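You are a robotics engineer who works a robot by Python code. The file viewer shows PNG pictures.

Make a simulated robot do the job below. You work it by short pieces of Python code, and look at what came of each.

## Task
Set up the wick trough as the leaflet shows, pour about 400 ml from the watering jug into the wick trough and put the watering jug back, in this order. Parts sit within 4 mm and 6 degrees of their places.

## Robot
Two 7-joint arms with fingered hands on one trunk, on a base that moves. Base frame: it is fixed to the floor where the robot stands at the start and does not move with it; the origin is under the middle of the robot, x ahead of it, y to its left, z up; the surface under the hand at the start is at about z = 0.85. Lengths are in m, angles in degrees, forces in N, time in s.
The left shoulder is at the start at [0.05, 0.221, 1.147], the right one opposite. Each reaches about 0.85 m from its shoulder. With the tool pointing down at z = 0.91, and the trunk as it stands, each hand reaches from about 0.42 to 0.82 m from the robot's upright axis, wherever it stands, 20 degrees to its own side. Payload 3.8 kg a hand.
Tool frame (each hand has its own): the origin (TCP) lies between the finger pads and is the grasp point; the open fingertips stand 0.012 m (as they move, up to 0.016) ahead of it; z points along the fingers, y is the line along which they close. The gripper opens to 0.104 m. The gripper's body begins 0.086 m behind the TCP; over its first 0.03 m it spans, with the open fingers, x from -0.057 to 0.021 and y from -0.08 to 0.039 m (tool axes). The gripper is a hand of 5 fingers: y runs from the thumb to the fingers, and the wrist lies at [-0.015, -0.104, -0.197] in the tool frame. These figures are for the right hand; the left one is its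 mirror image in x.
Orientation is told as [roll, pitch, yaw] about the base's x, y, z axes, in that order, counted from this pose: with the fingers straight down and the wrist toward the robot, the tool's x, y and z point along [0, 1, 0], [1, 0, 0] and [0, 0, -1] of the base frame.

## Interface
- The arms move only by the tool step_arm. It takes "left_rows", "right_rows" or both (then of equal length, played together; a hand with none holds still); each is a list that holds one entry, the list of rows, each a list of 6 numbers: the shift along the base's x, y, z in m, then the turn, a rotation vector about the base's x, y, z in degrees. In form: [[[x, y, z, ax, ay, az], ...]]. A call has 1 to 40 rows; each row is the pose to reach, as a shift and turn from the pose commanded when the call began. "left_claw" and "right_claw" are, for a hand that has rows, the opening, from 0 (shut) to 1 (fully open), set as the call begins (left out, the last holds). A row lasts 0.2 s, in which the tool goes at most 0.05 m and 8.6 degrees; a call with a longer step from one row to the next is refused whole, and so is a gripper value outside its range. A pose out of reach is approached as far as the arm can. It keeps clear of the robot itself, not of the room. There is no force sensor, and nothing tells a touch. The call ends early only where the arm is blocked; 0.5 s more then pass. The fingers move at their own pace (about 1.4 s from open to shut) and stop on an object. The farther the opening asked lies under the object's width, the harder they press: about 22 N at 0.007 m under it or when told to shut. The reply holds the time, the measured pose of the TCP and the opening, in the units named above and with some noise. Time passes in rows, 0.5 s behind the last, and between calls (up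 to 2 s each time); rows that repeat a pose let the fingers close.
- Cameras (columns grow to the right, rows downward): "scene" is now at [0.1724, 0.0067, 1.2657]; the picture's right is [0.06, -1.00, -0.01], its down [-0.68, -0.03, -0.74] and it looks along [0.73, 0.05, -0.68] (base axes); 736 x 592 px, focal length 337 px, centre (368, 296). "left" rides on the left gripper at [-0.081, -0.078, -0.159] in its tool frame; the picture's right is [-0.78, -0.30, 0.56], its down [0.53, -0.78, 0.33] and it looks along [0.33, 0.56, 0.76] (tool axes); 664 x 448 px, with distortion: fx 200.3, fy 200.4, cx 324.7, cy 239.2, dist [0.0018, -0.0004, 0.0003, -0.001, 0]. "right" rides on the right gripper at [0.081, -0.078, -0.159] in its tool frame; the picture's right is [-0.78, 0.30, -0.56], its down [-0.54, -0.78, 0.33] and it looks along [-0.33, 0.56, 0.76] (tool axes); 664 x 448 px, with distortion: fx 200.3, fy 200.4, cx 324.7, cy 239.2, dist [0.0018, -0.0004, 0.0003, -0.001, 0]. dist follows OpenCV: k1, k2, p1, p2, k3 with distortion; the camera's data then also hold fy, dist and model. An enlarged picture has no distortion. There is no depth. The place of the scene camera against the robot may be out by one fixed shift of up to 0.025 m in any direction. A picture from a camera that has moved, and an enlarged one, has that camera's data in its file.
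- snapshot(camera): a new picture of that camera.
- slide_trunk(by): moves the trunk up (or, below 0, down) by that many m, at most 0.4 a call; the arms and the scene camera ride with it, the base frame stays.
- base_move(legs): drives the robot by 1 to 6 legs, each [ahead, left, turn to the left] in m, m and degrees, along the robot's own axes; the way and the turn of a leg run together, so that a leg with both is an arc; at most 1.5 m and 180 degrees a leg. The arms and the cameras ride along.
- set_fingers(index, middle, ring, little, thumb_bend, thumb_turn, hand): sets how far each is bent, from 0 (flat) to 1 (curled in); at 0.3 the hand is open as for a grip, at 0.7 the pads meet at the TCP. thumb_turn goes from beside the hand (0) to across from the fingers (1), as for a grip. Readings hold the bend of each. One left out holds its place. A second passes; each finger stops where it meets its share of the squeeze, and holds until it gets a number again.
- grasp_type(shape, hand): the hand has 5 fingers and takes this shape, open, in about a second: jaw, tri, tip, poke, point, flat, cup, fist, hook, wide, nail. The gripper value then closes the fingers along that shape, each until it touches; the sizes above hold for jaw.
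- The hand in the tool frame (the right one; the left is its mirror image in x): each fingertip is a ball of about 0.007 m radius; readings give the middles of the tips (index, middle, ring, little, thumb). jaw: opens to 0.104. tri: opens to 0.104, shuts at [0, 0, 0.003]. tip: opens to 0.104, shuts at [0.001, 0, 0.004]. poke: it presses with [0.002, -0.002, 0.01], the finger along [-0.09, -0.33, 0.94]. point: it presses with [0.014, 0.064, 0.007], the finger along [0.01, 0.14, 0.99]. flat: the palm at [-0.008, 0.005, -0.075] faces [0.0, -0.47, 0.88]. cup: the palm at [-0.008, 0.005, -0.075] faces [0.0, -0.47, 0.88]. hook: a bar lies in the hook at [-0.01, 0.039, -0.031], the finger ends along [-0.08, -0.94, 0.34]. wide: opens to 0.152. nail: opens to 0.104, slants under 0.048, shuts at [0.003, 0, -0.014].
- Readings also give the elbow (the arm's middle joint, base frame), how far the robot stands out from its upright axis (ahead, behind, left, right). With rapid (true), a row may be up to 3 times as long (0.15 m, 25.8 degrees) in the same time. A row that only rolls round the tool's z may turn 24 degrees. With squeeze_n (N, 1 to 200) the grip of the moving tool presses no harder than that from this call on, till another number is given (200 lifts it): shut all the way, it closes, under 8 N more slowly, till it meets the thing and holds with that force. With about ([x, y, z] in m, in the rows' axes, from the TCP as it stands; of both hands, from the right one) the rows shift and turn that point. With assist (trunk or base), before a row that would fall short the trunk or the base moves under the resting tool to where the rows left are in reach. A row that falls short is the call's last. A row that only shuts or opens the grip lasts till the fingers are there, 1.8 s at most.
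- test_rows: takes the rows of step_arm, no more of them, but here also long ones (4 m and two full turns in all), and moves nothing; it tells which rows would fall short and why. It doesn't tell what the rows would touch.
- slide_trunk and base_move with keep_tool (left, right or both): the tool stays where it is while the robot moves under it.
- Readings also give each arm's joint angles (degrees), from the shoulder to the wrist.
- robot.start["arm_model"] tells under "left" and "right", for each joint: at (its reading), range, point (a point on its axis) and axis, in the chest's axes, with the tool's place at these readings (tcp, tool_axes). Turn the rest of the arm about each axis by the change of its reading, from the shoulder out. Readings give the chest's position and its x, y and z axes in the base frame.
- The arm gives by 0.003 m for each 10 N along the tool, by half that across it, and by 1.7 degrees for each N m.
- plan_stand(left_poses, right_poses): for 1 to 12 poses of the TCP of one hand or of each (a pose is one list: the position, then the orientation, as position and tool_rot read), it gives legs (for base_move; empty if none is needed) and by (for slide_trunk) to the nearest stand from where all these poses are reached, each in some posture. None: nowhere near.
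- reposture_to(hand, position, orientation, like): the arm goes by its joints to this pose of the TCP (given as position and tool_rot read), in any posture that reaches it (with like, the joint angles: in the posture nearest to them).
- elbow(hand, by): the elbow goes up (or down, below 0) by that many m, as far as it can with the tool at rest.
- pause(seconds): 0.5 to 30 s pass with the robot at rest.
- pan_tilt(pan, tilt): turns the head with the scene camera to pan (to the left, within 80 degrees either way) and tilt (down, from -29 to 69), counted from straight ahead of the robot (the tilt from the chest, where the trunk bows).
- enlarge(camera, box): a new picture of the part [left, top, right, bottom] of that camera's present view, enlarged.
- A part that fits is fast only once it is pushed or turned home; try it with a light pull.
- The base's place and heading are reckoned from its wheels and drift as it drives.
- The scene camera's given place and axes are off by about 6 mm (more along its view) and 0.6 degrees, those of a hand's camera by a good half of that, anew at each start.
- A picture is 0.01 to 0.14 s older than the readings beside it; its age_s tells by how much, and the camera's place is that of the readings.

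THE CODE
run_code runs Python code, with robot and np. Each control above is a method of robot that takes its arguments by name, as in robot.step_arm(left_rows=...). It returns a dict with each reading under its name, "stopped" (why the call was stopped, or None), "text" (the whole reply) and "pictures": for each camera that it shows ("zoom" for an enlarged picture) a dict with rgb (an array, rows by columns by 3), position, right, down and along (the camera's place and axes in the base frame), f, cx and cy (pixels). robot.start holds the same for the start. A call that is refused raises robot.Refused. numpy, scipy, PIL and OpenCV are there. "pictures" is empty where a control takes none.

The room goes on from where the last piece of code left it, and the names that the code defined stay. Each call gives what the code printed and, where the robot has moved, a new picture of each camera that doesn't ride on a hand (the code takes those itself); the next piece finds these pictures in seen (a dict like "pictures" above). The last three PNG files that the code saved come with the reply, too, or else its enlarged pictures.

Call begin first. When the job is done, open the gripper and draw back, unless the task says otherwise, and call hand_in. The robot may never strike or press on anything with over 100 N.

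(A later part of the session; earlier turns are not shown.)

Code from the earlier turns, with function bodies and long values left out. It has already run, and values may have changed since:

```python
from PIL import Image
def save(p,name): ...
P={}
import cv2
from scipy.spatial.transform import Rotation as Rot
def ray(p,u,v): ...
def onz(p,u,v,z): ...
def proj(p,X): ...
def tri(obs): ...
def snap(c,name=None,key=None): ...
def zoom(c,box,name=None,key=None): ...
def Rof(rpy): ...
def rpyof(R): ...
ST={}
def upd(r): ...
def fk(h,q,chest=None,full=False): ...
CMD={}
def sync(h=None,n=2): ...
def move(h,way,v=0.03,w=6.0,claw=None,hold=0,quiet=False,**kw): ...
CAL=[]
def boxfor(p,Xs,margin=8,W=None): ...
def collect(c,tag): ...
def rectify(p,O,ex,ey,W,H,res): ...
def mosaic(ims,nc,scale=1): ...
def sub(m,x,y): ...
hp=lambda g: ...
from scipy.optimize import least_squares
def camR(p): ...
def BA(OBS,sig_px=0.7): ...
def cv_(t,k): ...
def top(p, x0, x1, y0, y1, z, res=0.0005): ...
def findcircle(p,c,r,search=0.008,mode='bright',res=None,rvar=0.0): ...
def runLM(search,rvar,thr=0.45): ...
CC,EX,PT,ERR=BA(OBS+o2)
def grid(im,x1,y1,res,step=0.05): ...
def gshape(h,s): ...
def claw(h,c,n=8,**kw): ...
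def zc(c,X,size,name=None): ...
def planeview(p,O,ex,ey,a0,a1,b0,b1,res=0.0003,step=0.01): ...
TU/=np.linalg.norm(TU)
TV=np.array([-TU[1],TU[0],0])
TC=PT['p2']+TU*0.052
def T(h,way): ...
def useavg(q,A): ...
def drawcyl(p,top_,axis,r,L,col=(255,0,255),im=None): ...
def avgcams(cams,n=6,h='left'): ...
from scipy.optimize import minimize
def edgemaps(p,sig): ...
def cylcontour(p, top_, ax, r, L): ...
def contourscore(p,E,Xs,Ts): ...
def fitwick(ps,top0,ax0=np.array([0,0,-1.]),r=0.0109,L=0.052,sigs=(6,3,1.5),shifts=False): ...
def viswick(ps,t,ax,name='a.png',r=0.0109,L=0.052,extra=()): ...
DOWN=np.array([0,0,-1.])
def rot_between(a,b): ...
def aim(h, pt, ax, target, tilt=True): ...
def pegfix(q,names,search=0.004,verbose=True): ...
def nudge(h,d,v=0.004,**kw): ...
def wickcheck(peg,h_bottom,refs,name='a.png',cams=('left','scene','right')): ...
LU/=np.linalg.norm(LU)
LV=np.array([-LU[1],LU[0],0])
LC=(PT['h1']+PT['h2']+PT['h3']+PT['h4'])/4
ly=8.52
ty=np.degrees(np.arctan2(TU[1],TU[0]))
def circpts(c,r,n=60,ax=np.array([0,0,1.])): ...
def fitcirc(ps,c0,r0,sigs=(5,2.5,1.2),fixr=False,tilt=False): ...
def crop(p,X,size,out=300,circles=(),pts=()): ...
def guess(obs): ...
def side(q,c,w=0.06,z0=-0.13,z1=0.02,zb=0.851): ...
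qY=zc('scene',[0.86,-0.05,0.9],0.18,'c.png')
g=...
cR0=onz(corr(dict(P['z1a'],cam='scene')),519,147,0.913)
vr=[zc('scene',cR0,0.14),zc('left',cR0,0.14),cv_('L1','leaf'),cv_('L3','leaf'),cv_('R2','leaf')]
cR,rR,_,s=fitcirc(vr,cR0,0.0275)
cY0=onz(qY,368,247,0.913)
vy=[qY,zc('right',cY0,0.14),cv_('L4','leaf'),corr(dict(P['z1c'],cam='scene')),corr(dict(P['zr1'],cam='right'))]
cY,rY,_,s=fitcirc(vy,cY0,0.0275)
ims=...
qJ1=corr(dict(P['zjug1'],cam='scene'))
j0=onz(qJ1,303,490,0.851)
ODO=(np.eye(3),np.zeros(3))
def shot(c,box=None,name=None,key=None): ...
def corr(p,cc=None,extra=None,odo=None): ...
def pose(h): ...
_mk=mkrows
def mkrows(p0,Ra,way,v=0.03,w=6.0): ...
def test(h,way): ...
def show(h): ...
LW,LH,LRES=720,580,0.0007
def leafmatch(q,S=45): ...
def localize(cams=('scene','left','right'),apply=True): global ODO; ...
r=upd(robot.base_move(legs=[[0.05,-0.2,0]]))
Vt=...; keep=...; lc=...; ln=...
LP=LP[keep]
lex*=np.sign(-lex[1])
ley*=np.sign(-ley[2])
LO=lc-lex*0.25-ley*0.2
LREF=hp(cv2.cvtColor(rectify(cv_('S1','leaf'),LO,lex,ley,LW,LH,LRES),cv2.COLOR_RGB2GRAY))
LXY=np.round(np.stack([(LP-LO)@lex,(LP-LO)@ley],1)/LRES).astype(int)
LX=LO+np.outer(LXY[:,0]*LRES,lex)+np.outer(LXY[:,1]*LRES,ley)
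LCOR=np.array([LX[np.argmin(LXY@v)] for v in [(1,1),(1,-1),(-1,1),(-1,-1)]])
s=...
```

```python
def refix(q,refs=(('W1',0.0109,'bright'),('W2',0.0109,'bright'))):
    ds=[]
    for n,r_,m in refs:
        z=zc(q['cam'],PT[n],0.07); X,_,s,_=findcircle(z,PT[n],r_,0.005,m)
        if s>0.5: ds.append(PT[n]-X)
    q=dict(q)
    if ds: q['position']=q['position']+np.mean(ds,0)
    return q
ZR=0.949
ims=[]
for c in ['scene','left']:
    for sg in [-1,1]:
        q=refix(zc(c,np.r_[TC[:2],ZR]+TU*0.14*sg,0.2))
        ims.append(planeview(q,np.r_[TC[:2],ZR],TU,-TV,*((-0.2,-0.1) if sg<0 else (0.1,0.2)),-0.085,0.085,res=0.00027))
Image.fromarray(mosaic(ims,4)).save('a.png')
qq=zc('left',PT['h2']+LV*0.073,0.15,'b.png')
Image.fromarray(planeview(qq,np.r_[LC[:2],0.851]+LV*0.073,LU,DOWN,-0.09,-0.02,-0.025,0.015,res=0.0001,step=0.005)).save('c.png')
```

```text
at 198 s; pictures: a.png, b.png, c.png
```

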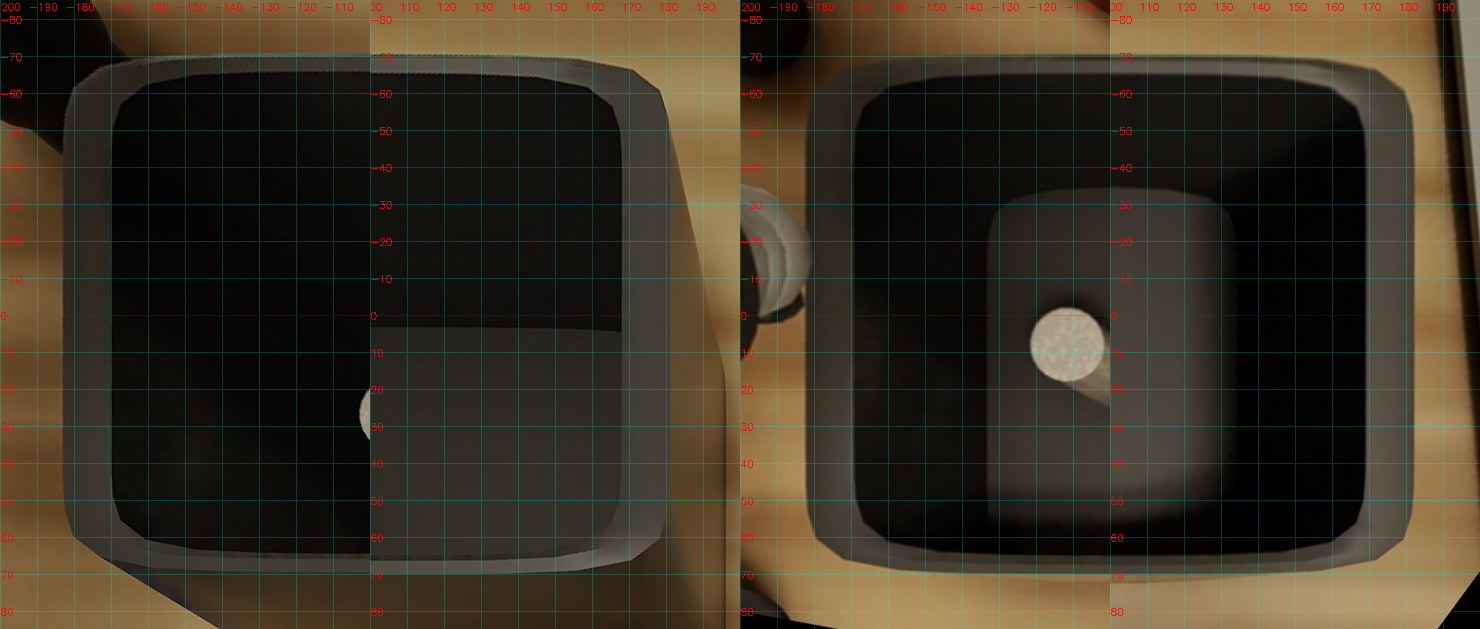

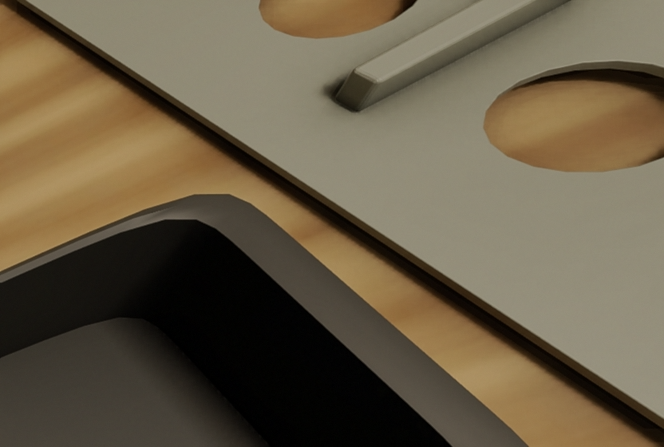

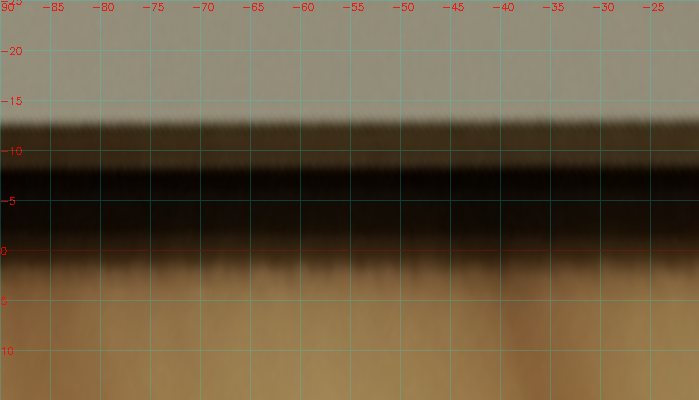

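```python
move('right',([0.48,-0.48,1.2],[0,0,20]),v=0.04,w=8)
move('left',[([0.55,-0.05,1.08],[0,0,ly]),([LC[0],LC[1],1.0],[0,0,ly])],v=0.04,claw=0.33)
move('left',([LC[0],LC[1],0.905],[0,0,ly]),v=0.015,hold=1)
upd(robot.pan_tilt(pan=5,tilt=42))
qL=zc('left',LC+[0,0,0.02],0.14,'a.png')
for n in ['h2','h3']:
    q=zc('left',PT[n],0.09); X,_,s,_=findcircle(q,PT[n],0.0257,0.006,'hole'); print(n,np.round((X-PT[n])*1000,1),round(s,2))
show('left')
qR=zc('right',LC+[0,0,0.02],0.2,'b.png')
```

```text
right pos [ 0.4782 -0.4802  1.2002] rot [-0.2 -0.4 20. ] w 0.0342 q [81.5, 82.7, -56.8, 121.4, 88.5, -74.8, 19.5] elb [0.1307, -0.7054, 1.2785] chest [0.027, -0.1987, 1.2751] 
left pos [ 0.6169 -0.1782  0.9987] rot [-0.1  0.2  8.7] w 0.0341 q [81.9, 22.3, -89.7, 86.8, 44.7, -76.9, 79.3] elb [0.3464, 0.1061, 1.2244] chest [0.0277, -0.1988, 1.2734] 
left pos [ 0.6161 -0.1779  0.9053] rot [0.  0.2 8.7] w 0.0341 q [75.0, 19.2, -95.6, 79.6, 38.1, -68.1, 83.6] elb [0.3392, 0.0909, 1.1887] chest [0.0279, -0.1989, 1.273] 
h2 [-2.5 -1.9  0. ] 0.78
h3 [-1.7 -2.4  0. ] 0.54
left pos [ 0.6162 -0.1782  0.9056] rot [0.  0.2 8.7] w 0.0341 q [75.0, 19.2, -95.5, 79.5, 38.1, -68.1, 83.5] elb [0.341, 0.094, 1.1885] chest [0.0279, -0.199, 1.273]
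at 206 s; pictures: scene, a.png, b.png
```

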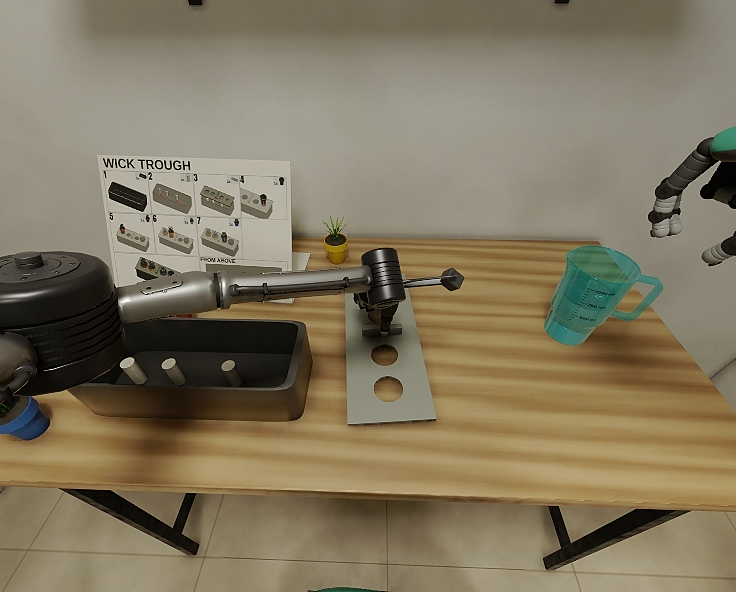

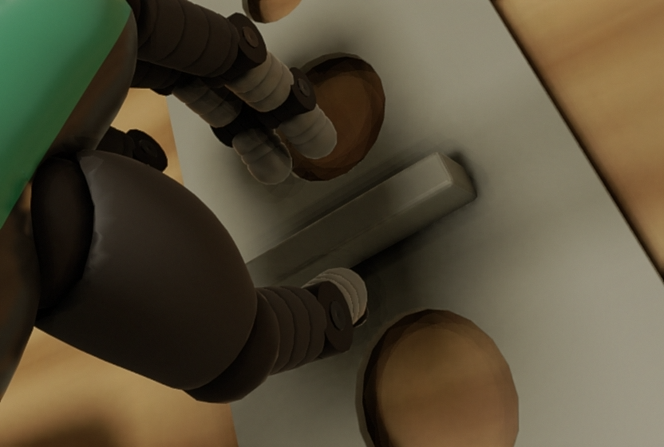

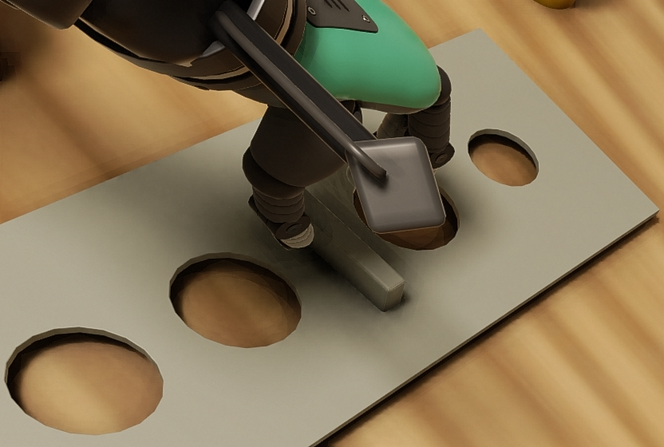

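```python
nudge('left',[-0.0006,-0.0005,-0.0253],v=0.006)
claw('left',0.2,n=3,squeeze_n=200)
claw('left',0.0,n=6,squeeze_n=200)
show('left')
GL=pose('left')
nudge('left',[0,0,0.02],v=0.005,hold=2)
print(ST['left_fingertips'])
def lidmodel(c,R):
    Xs=[];Ts=[]
    for u,r_ in [(-0.1248,0.0257),(-0.052,0.0257),(0.052,0.0257),(0.1248,0.0197)]:
        th=np.linspace(0,2*np.pi,36,endpoint=False); Xs.append(np.c_[u+r_*np.cos(th),r_*np.sin(th),0*th]);Ts.append(np.c_[-np.sin(th),np.cos(th),0*th])
    s=np.linspace(-1,1,40)
    for sg in [-1,1]:
        Xs.append(np.c_[0.185*s,0*s+sg*0.073,0*s]);Ts.append(np.c_[0*s+1,0*s,0*s])
        Xs.append(np.c_[0*s[::2]+sg*0.185,0.073*s[::2],0*s[::2]]);Ts.append(np.c_[0*s[::2],0*s[::2]+1,0*s[::2]])
    return np.vstack(Xs)@R.T+c,np.vstack(Ts)@R.T
def fitlid(ps,c0,R0_,sigs=(5,2.5,1.2)):
    x=np.zeros(6)
    def get(x): return c0+x[:3]*0.001,Rot.from_rotvec(x[3:]*0.008).as_matrix()@R0_
    for sg in sigs:
        Es=[edgemaps(p,sg) for p in ps]
        def f(x):
            X,Tn=lidmodel(*get(x)); return -sum(contourscore(p,E,X,Tn) for p,E in zip(ps,Es))
        for rep in range(2):
            o=minimize(f,x,method='Nelder-Mead',options={'initial_simplex':np.vstack([x,x+np.eye(6)*sg/2]),'xatol':0.03,'fatol':1e-4,'maxfev':500}); x=o.x
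    return get(x)+(-o.fun/len(ps),)
def vismodel(ps,X,name,nc=2):
    ims=[]
    for p in ps:
        im=np.asarray(p['rgb']).astype(np.uint8).copy()
        for u,v in proj(p,X):
            if abs(u)<5000 and abs(v)<5000: cv2.circle(im,(int(round(u)),int(round(v))),1,(255,0,255),-1)
        M=np.zeros((592,736,3),np.uint8);M[:im.shape[0],:im.shape[1]]=im;ims.append(M)
    Image.fromarray(mosaic(ims,nc)).save(name)
def Rz(a): return Rot.from_euler('z',a,degrees=True).as_matrix()
def lidviews(c,R,cams=('scene','left','right')):
    ps=[];X=lidmodel(c,R)[0]
    for cam in cams:
        f=corr(shot(cam)); Xv=X[(X-f['position'])@f['along']>0.05]; b=boxfor(f,Xv,margin=10) if len(Xv) else None
        if b is not None: ps.append(corr(shot(cam,b)))
    return ps
ps=lidviews(LC+[0,0,0.02],Rz(ly)); c,R,s=fitlid(ps,LC+[0,0,0.019],Rz(ly)); print(c,Rot.from_matrix(R).as_euler('xyz',degrees=True),s); vismodel(ps,lidmodel(c,R)[0],'a.png')
```

```text
left pos [ 0.6166 -0.1788  0.878 ] rot [-0.2  0.3  8.6] w 0.0341 q [72.5, 18.0, -96.2, 76.8, 36.0, -65.9, 84.3] elb [0.3361, 0.0838, 1.1727] chest [0.0279, -0.199, 1.273] 
left w 0.0205 bend [0.62, 0.63, 0.95, 0.96, 0.62, 1.0] tips [[-0.0077, 0.0168, 0.0046], [0.0098, 0.0168, 0.0043], [0.0243, -0.0073, -0.0553], [0.0358, -0.0077, -0.0611], [0.0, -0.0165, 0.0027]] 
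left w 0.0076 bend [0.68, 0.68, 1.0, 1.0, 0.67, 1.0] tips [[-0.0088, 0.0103, 0.0037], [0.0087, 0.0096, 0.0031], [0.0257, -0.0042, -0.0656], [0.0372, -0.006, -0.0705], [0.0007, -0.0107, 0.0026]] 
left pos [ 0.6172 -0.1783  0.8791] rot [-0.1  0.3  8.7] w 0.0076 q [72.5, 18.1, -96.2, 76.8, 35.9, -65.8, 84.3] elb [0.3381, 0.0859, 1.1703] chest [0.028, -0.199, 1.273] 
left pos [ 0.6159 -0.1771  0.8999] rot [0.  0.3 8.7] w 0.0075 q [74.0, 19.3, -94.9, 79.4, 37.2, -68.1, 83.3] elb [0.3367, 0.0904, 1.1797] chest [0.0282, -0.1989, 1.273] 
[[-0.0086, 0.0111, 0.0034], [0.0099, 0.0107, 0.0039], [0.0257, -0.0042, -0.0656], [0.0372, -0.006, -0.0705], [0.0007, -0.0107, 0.0026]]
[ 0.6153 -0.1766  0.8868] [-0.0345  1.6707  9.2928] 3.897421191467276
at 213 s; pictures: scene, a.png
```

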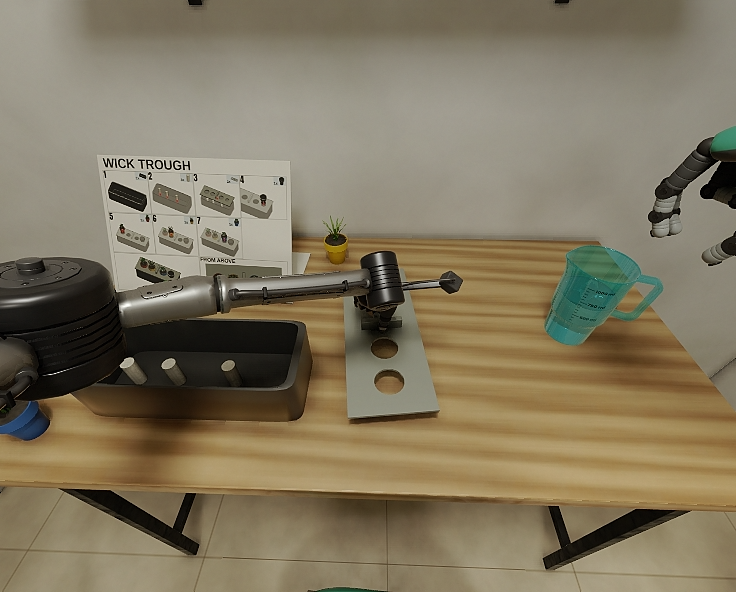

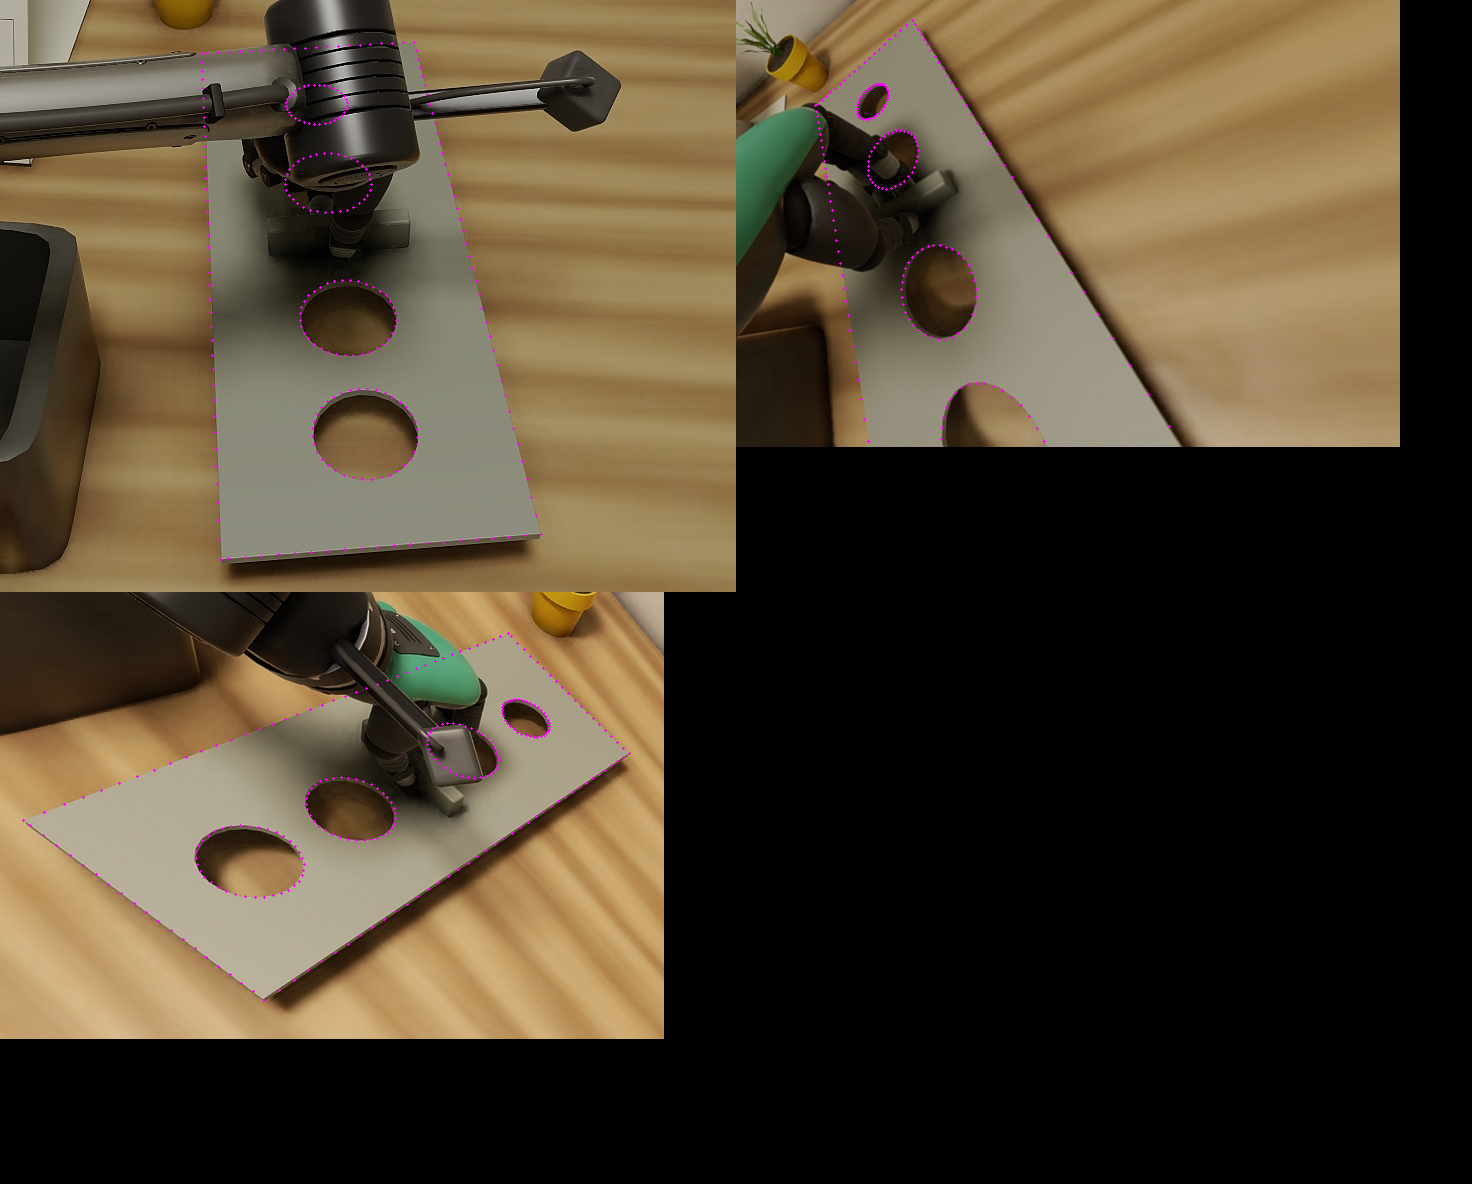

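```python
p,R_=CMD['left']
relp=R_.T@(c-p); relR=R_.T@R
move('left',[(p+[0,0,0.13],R_),([0.54,-0.12,1.03],[0,0,-20]),([0.50,-0.02,1.03],[0,0,-70]),([TC[0],TC[1],1.03],[0,0,ty])],v=0.02,w=4,hold=2)
print(ST['left_fingertips'])
move('right',([0.50,-0.25,1.12],[0,0,50]),v=0.04,w=8)
upd(robot.pan_tilt(pan=28,tilt=38))
def heldpose(h,relp,relR):
    p,R_=pose(h); return p+R_@relp,R_@relR
c,R=heldpose('left',relp,relR)
ps=lidviews(c,R); c,R,s=fitlid(ps,c,R,sigs=(8,5,2.5,1.2)); print(c,Rot.from_matrix(R).as_euler('xyz',degrees=True),s); vismodel(ps,lidmodel(c,R)[0],'a.png')
```

```text
left pos [0.4877 0.1288 1.0306] rot [ -0.1   0.  -87. ] w 0.0068 q [77.9, 74.9, -79.8, 91.0, 122.2, -75.9, -76.6] elb [0.1719, 0.2975, 1.2498] chest [0.0289, -0.1995, 1.2713] 
[[-0.0084, 0.0118, 0.004], [0.007, 0.01, 0.0034], [0.0257, -0.0042, -0.0656], [0.0372, -0.006, -0.0705], [-0.0013, -0.0112, 0.0026]]
right pos [ 0.498  -0.2518  1.1205] rot [-0.2 -0.3 49.8] w 0.0342 q [79.9, 47.7, -68.6, 115.3, 77.4, -68.9, 16.3] elb [0.2838, -0.6181, 1.2357] chest [0.0285, -0.1996, 1.2714] 
[0.4853 0.1307 1.0156] [ -1.5258   4.2509 -85.5382] 4.649821106658518
at 224 s; pictures: scene, a.png
```

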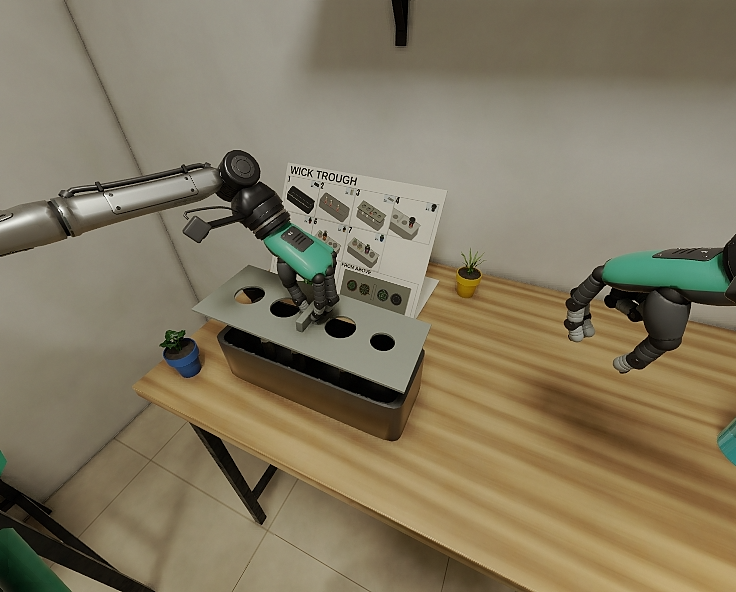

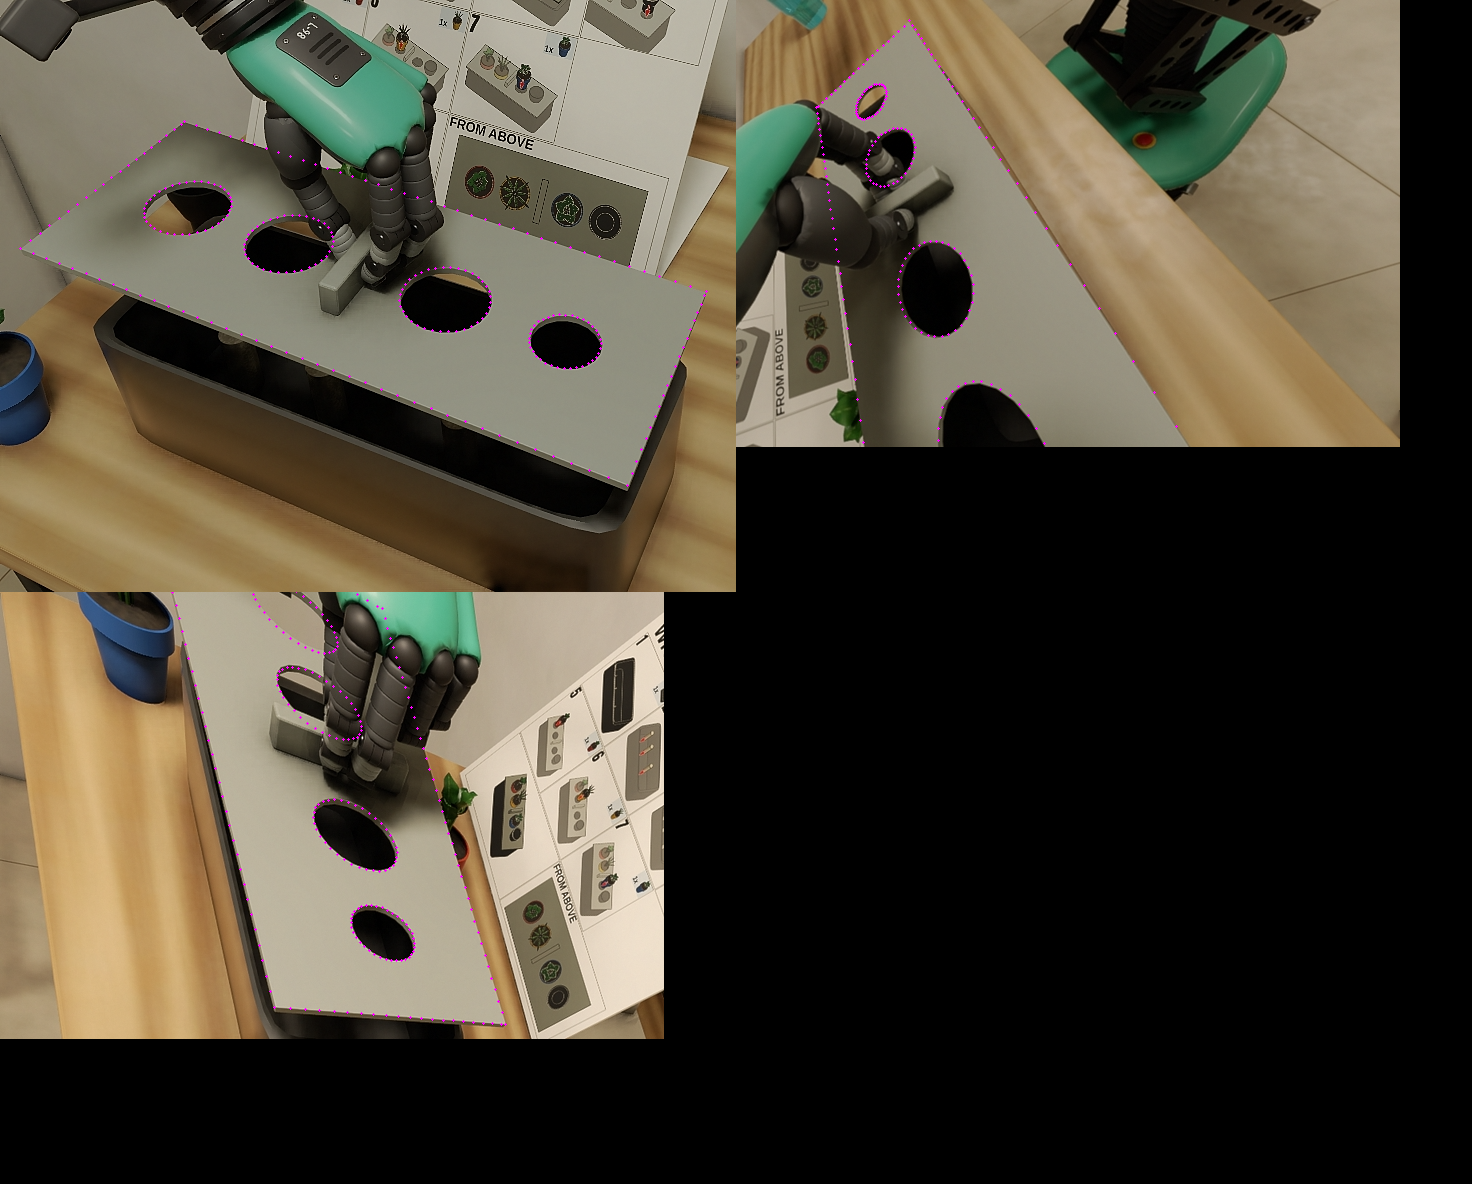

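```python
def aimfull(h,c,R,ct,Rt):
    p,R_=CMD[h]; Q=Rt@R.T; return (np.array(ct)+Q@(p-c),Q@R_)
def leaffix(cam):
    f=shot(cam); b=boxfor(corr(f),LCOR,margin=15)
    if b is None: return None
    p=shot(cam,b); m=leafmatch(corr(p),S=20)
    if len(m)<10: return None
    X=np.array([a for a,_ in m]);uv=np.array([u for _,u in m]); pr=np.array([0.001]*3+[np.radians(0.12)]*3)
    o=least_squares(lambda x:np.r_[(proj(corr(p,None,x),X)-uv).ravel()/0.7,x/pr],np.zeros(6),x_scale=pr,loss='soft_l1',f_scale=2)
    return o.x
def views(X,cams=('scene','left','right'),margin=10):
    ps=[]
    for cam in cams:
        ex_=leaffix(cam)
        f=corr(shot(cam),None,ex_); Xv=X[(X-f['position'])@f['along']>0.05]; b=boxfor(f,Xv,margin=margin) if len(Xv) else None
        if b is not None: ps.append(corr(shot(cam,b),None,ex_))
    return ps
ZL=0.9545; LT=np.r_[TC[:2],ZL]; LTR=Rz(ty)
def lidrep(c,R):
    d=c-LT; print('lid along,across,up mm',np.round([d@TU*1000,d@TV*1000,d[2]*1000],1),'rot',np.round(Rot.from_matrix(LTR.T@R).as_euler('xyz',degrees=True),2))
tgt=aimfull('left',c,R,LT+[0,0,0.02],LTR)
move('left',[(tgt[0]+[0,0,0.04],tgt[1]),tgt],v=0.008,w=2,hold=1)
c,R=LT+[0,0,0.02],LTR
ps=views(lidmodel(c,R)[0]); c,R,s=fitlid(ps,c,R); lidrep(c,R);print(s); vismodel(ps,lidmodel(c,R)[0],'a.png')
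```

```text
left pos [0.4877 0.129  0.9897] rot [  1.8  -3.9 -88.6] w 0.0065 q [70.9, 73.9, -80.2, 87.4, 126.2, -70.7, -86.7] elb [0.171, 0.2949, 1.2437] chest [0.0275, -0.199, 1.2779] 
lid along,across,up mm [ 0.3 -1.7 20.1] rot [-0.55  0.61  3.29]
4.829917736823352
at 226 s; pictures: scene, a.png
```

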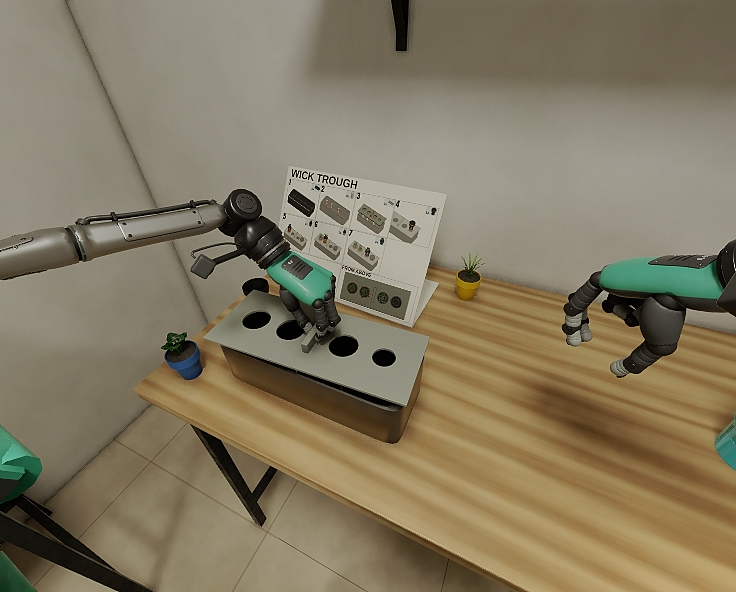

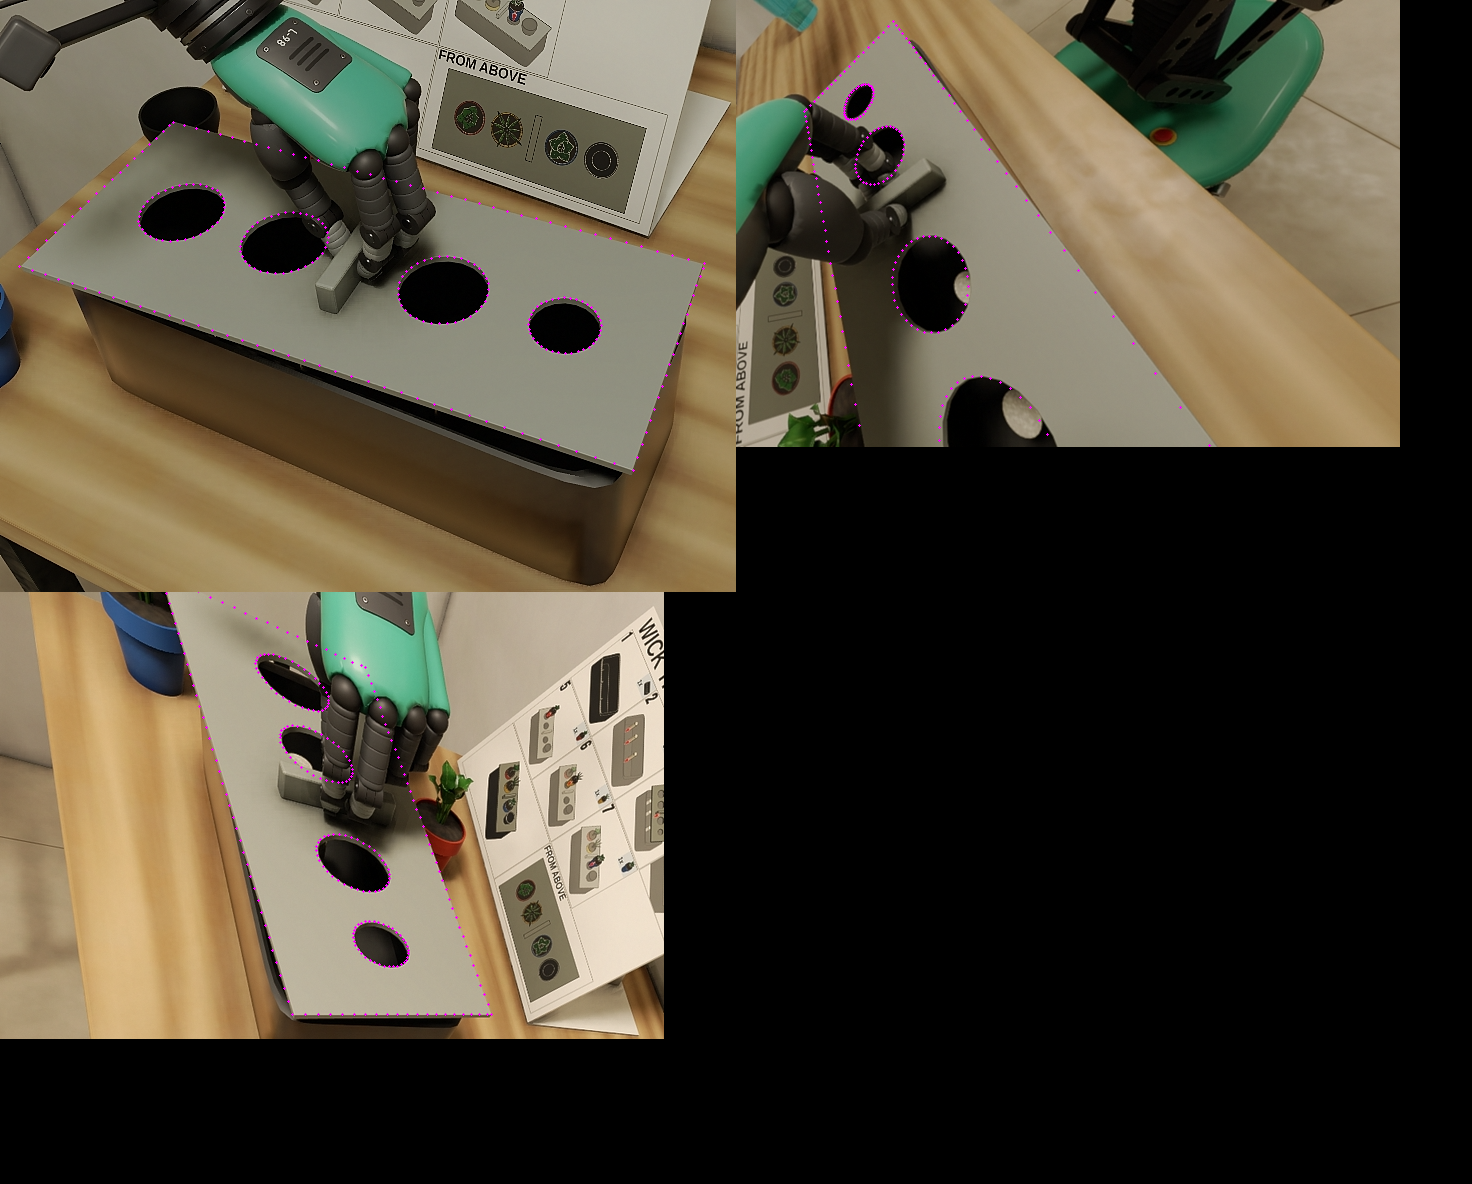

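```python
for i in range(4):
    upd(robot.pause(seconds=0.5))
    ps=views(lidmodel(c,R)[0],cams=('scene','right')); c,R,s=fitlid(ps,c,R); lidrep(c,R); print(round(s,2),ST['left_fingertips'][0],ST['left_fingertips'][1],ST['left_fingertips'][4],ST['left_tool_rot'])
```

```text
lid along,across,up mm [-0.2 -0.9 19.4] rot [-0.26  0.77  3.41]
5.69 [-0.01, 0.0111, 0.0042] [0.0072, 0.0103, 0.0038] [-0.0016, -0.0102, 0.0015] [1.8, -3.9, -88.5]
lid along,across,up mm [-0.4 -0.6 19.4] rot [-0.3   0.56  2.02]
5.57 [-0.01, 0.0111, 0.0042] [0.0072, 0.0103, 0.0038] [-0.0026, -0.0115, 0.0012] [1.8, -3.9, -88.5]
lid along,across,up mm [-0.5 -0.5 19.3] rot [-0.32  0.55  2.  ]
5.56 [-0.01, 0.0111, 0.0042] [0.0072, 0.0103, 0.0038] [-0.0026, -0.0115, 0.0012] [1.8, -3.9, -88.5]
lid along,across,up mm [-0.4 -0.5 19.3] rot [-0.32  0.52  1.96]
5.61 [-0.01, 0.0111, 0.0042] [0.0072, 0.0103, 0.0038] [-0.0026, -0.0115, 0.0012] [1.8, -3.9, -88.5]
at 228 s; pictures: scene, 885_zoom.png, 887_zoom.png, 889_zoom.png
```

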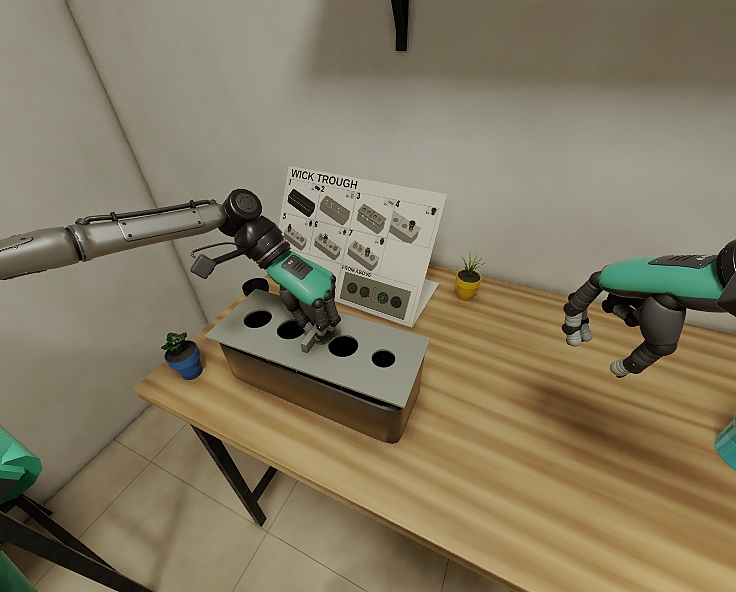

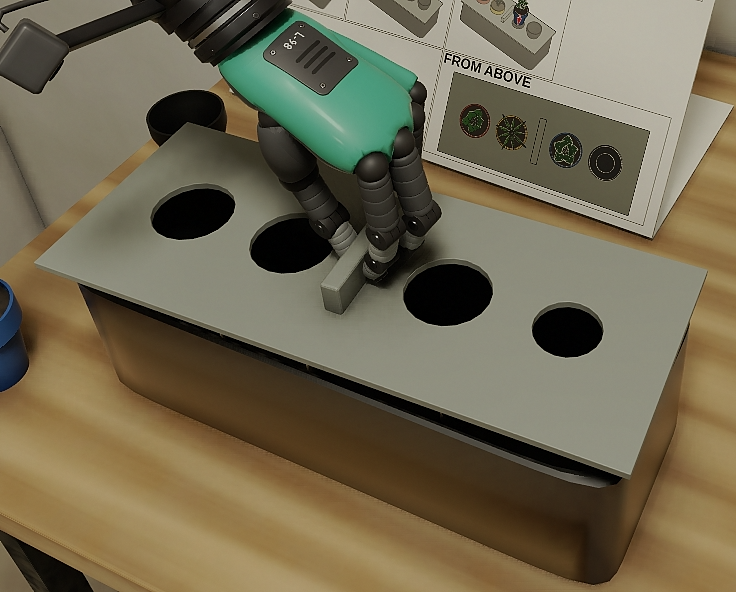

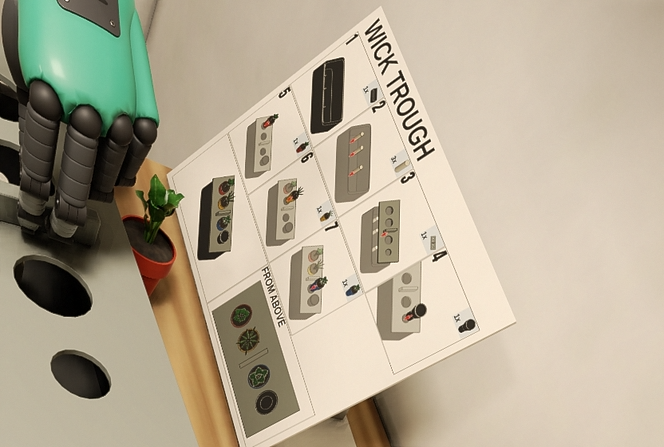

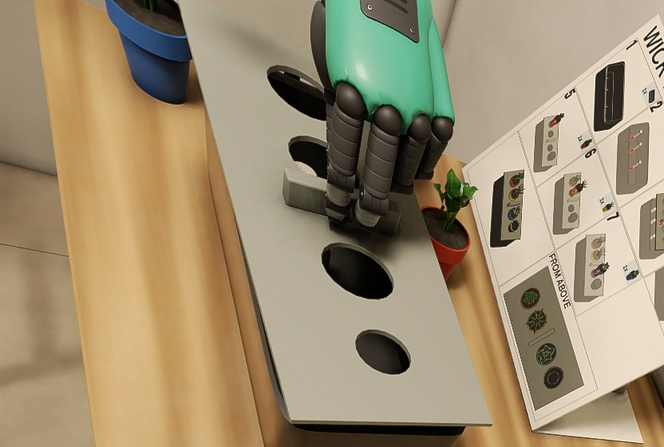

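```python
def lidstep(hh,gain=1.0):
    global c,R,ps
    tgt=aimfull('left',c,R,LT+[0,0,hh],LTR)
    move('left',tgt,v=0.002,w=0.5,hold=1,quiet=True)
    c,R=LT+[0,0,hh],LTR
    ps=views(lidmodel(c,R)[0],cams=('scene','right')); c,R,s=fitlid(ps,c,R); lidrep(c,R); print('  score',round(s,2),'tcp-cmd',np.round((pose('left')[0]-CMD['left'][0])*1000,1))
    return Rot.from_matrix(LTR.T@R).as_euler('xyz',degrees=True),c-LT
e,d=lidstep(0.012)
if abs(e[2])>0.5 or np.linalg.norm(d[:2])>0.001: e,d=lidstep(0.0115)
if abs(e[2])<=0.6 and np.linalg.norm(d[:2])<=0.0012: e,d=lidstep(0.005)
vismodel(ps,lidmodel(c,R)[0],'a.png')
```

```text
lid along,across,up mm [ 0.3  1.6 12.2] rot [-0.4   1.48 -5.72]
  score 5.58 tcp-cmd [-1.1 -1.2 -1.2]
lid along,across,up mm [-0.   0.3 11.4] rot [ 0.53 -1.1   2.45]
  score 5.5 tcp-cmd [ 0.8 -1.1 -0.5]
at 233 s; pictures: scene, a.png
```

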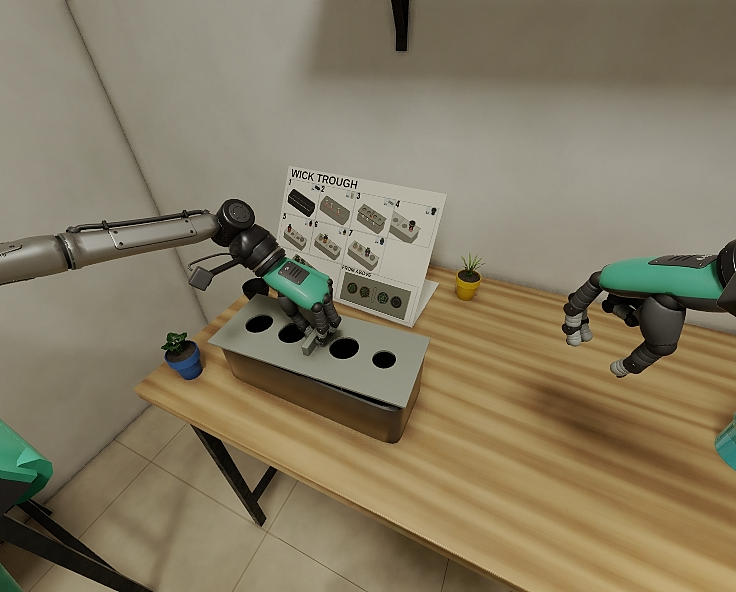

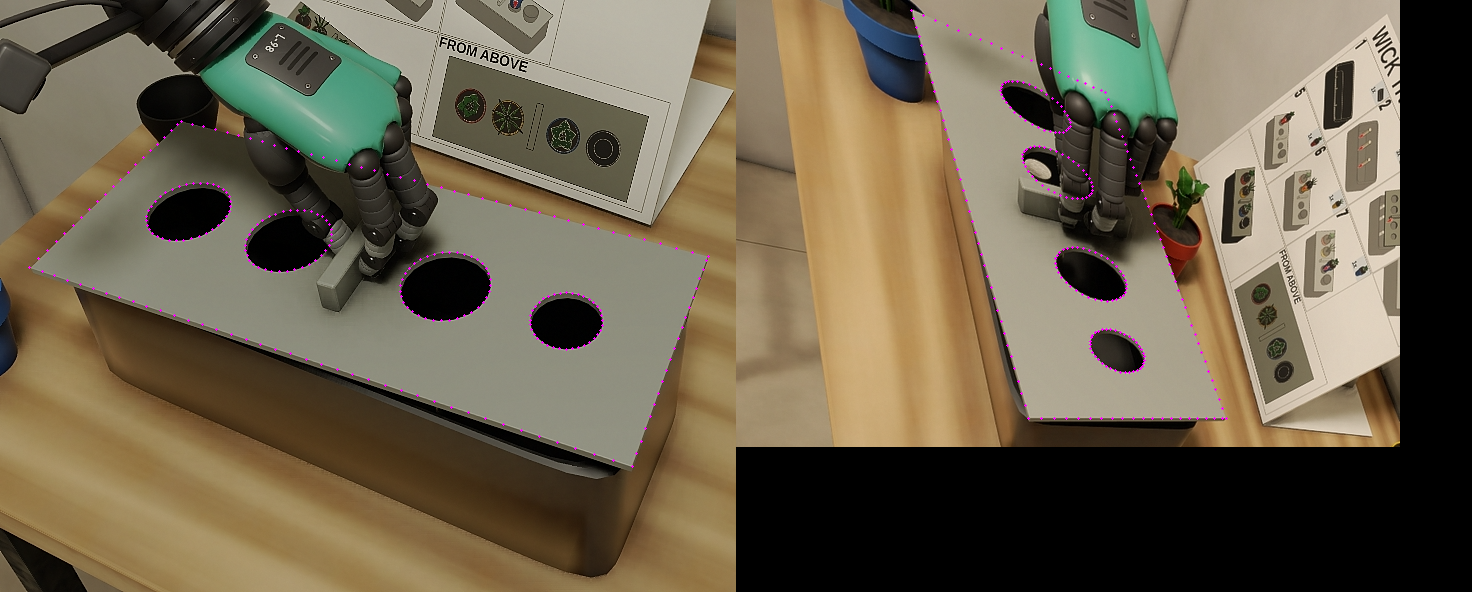

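```python
def lidmeas():
    global c,R,ps
    ps=views(lidmodel(c,R)[0],cams=('scene','right')); c,R,s=fitlid(ps,c,R,sigs=(8,4,2,1.2)); lidrep(c,R)
    print('   score',round(s,2),'tcp-cmd',np.round((pose('left')[0]-CMD['left'][0])*1000,1),'handyaw',np.round(rpyof(CMD['left'][1]),1),'tips',[ST['left_fingertips'][i][:2] for i in (0,1,4)])
    return Rot.from_matrix(LTR.T@R).as_euler('xyz',degrees=True),c-LT
def lidinc(dz,g=0.5,maxyaw=1.2):
    e=Rot.from_matrix(LTR@R.T).as_rotvec(degrees=True)*g; e[2]=np.clip(e[2],-maxyaw,maxyaw)
    Q=Rot.from_rotvec(e,degrees=True).as_matrix(); p,R_=CMD['left']; d=(LT-c)*0.7; d[2]=dz
    move('left',(c+d+Q@(p-c),Q@R_),v=0.001,w=0.3,hold=1,quiet=True)
    return lidmeas()
e,d=lidinc(-0.001)
e,d=lidinc(-0.001)
e,d=lidinc(-0.001)
vismodel(ps,lidmodel(c,R)[0],'a.png')
```

```text
lid along,across,up mm [-0.4  0.5 10.3] rot [ 0.34 -1.16  2.23]
   score 5.48 tcp-cmd [-0.1  0.2 -2.1] handyaw [  2.1  -5.6 -86. ] tips [[-0.0076, 0.0102], [0.0119, 0.0103], [0.0012, -0.0112]]
lid along,across,up mm [-0.2  0.1  9.4] rot [-0.07 -0.85  1.41]
   score 5.48 tcp-cmd [ 0.2  0.2 -1.5] handyaw [  1.9  -5.1 -87.1] tips [[-0.0076, 0.0102], [0.0119, 0.0103], [0.0012, -0.0112]]
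lid along,across,up mm [0.7 0.3 9. ] rot [ 0.2  -0.38  0.1 ]
   score 5.73 tcp-cmd [-0.6 -0.7  1.1] handyaw [  1.9  -4.6 -87.8] tips [[-0.0075, 0.01], [0.0119, 0.0103], [0.0012, -0.0112]]
at 236 s; pictures: scene, a.png
```

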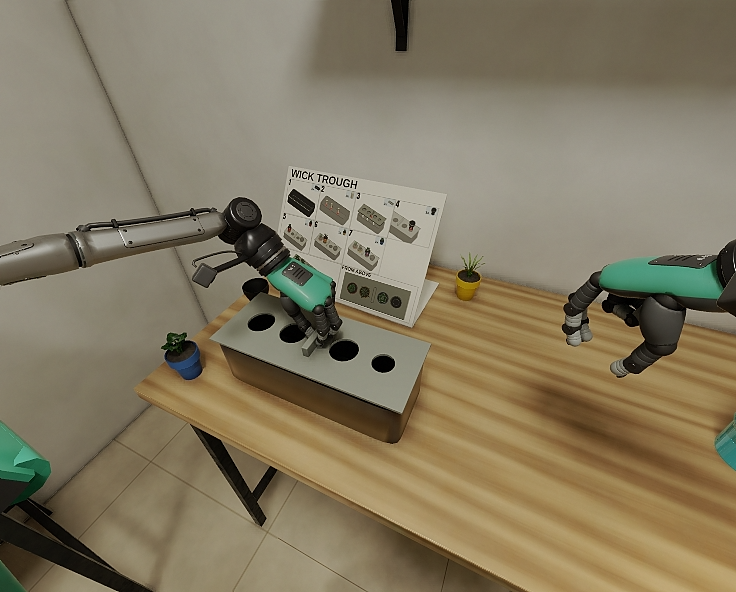

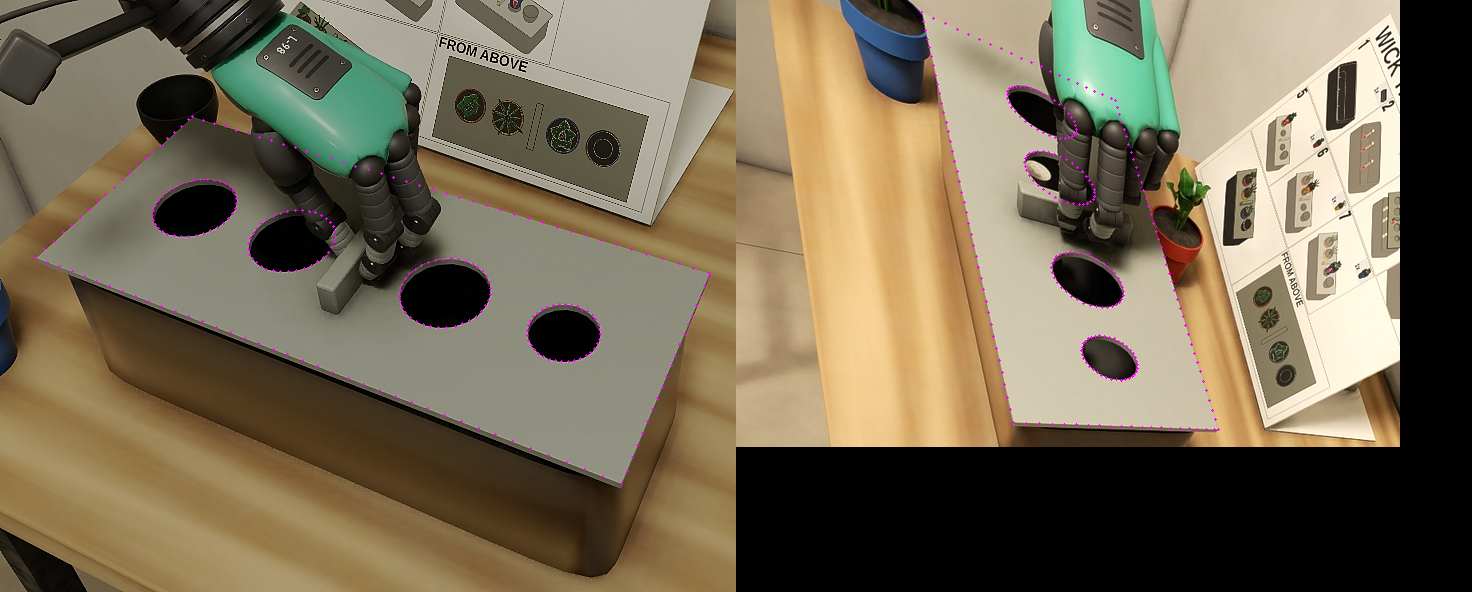

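```python
for i in range(4):
    h0=(c-LT)[2]
    e,d=lidinc(-0.003)
    if h0-d[2]<0.0015: print('does not follow'); break
    if d[2]<0.0008: break
vismodel(ps,lidmodel(c,R)[0],'a.png')
```

```text
lid along,across,up mm [-0.6 -0.1  5.6] rot [ 0.14 -0.08 -0.  ]
   score 5.66 tcp-cmd [ 0.7 -1.5  0. ] handyaw [  1.8  -4.5 -87.9] tips [[-0.0075, 0.01], [0.0119, 0.0103], [0.0012, -0.0112]]
lid along,across,up mm [0.2 0.3 2.4] rot [ 0.24 -0.15 -0.03]
   score 5.51 tcp-cmd [-0.4  0.  -1.1] handyaw [  1.7  -4.4 -87.9] tips [[-0.0075, 0.01], [0.0119, 0.0103], [0.0012, -0.0112]]
lid along,across,up mm [ 0.2 -0.1  0.3] rot [-0.07  0.02  0.01]
   score 5.49 tcp-cmd [-0.6 -0.4  0.3] handyaw [  1.6  -4.4 -87.8] tips [[-0.0075, 0.01], [0.0119, 0.0103], [0.0012, -0.0112]]
at 240 s; pictures: scene, a.png
```

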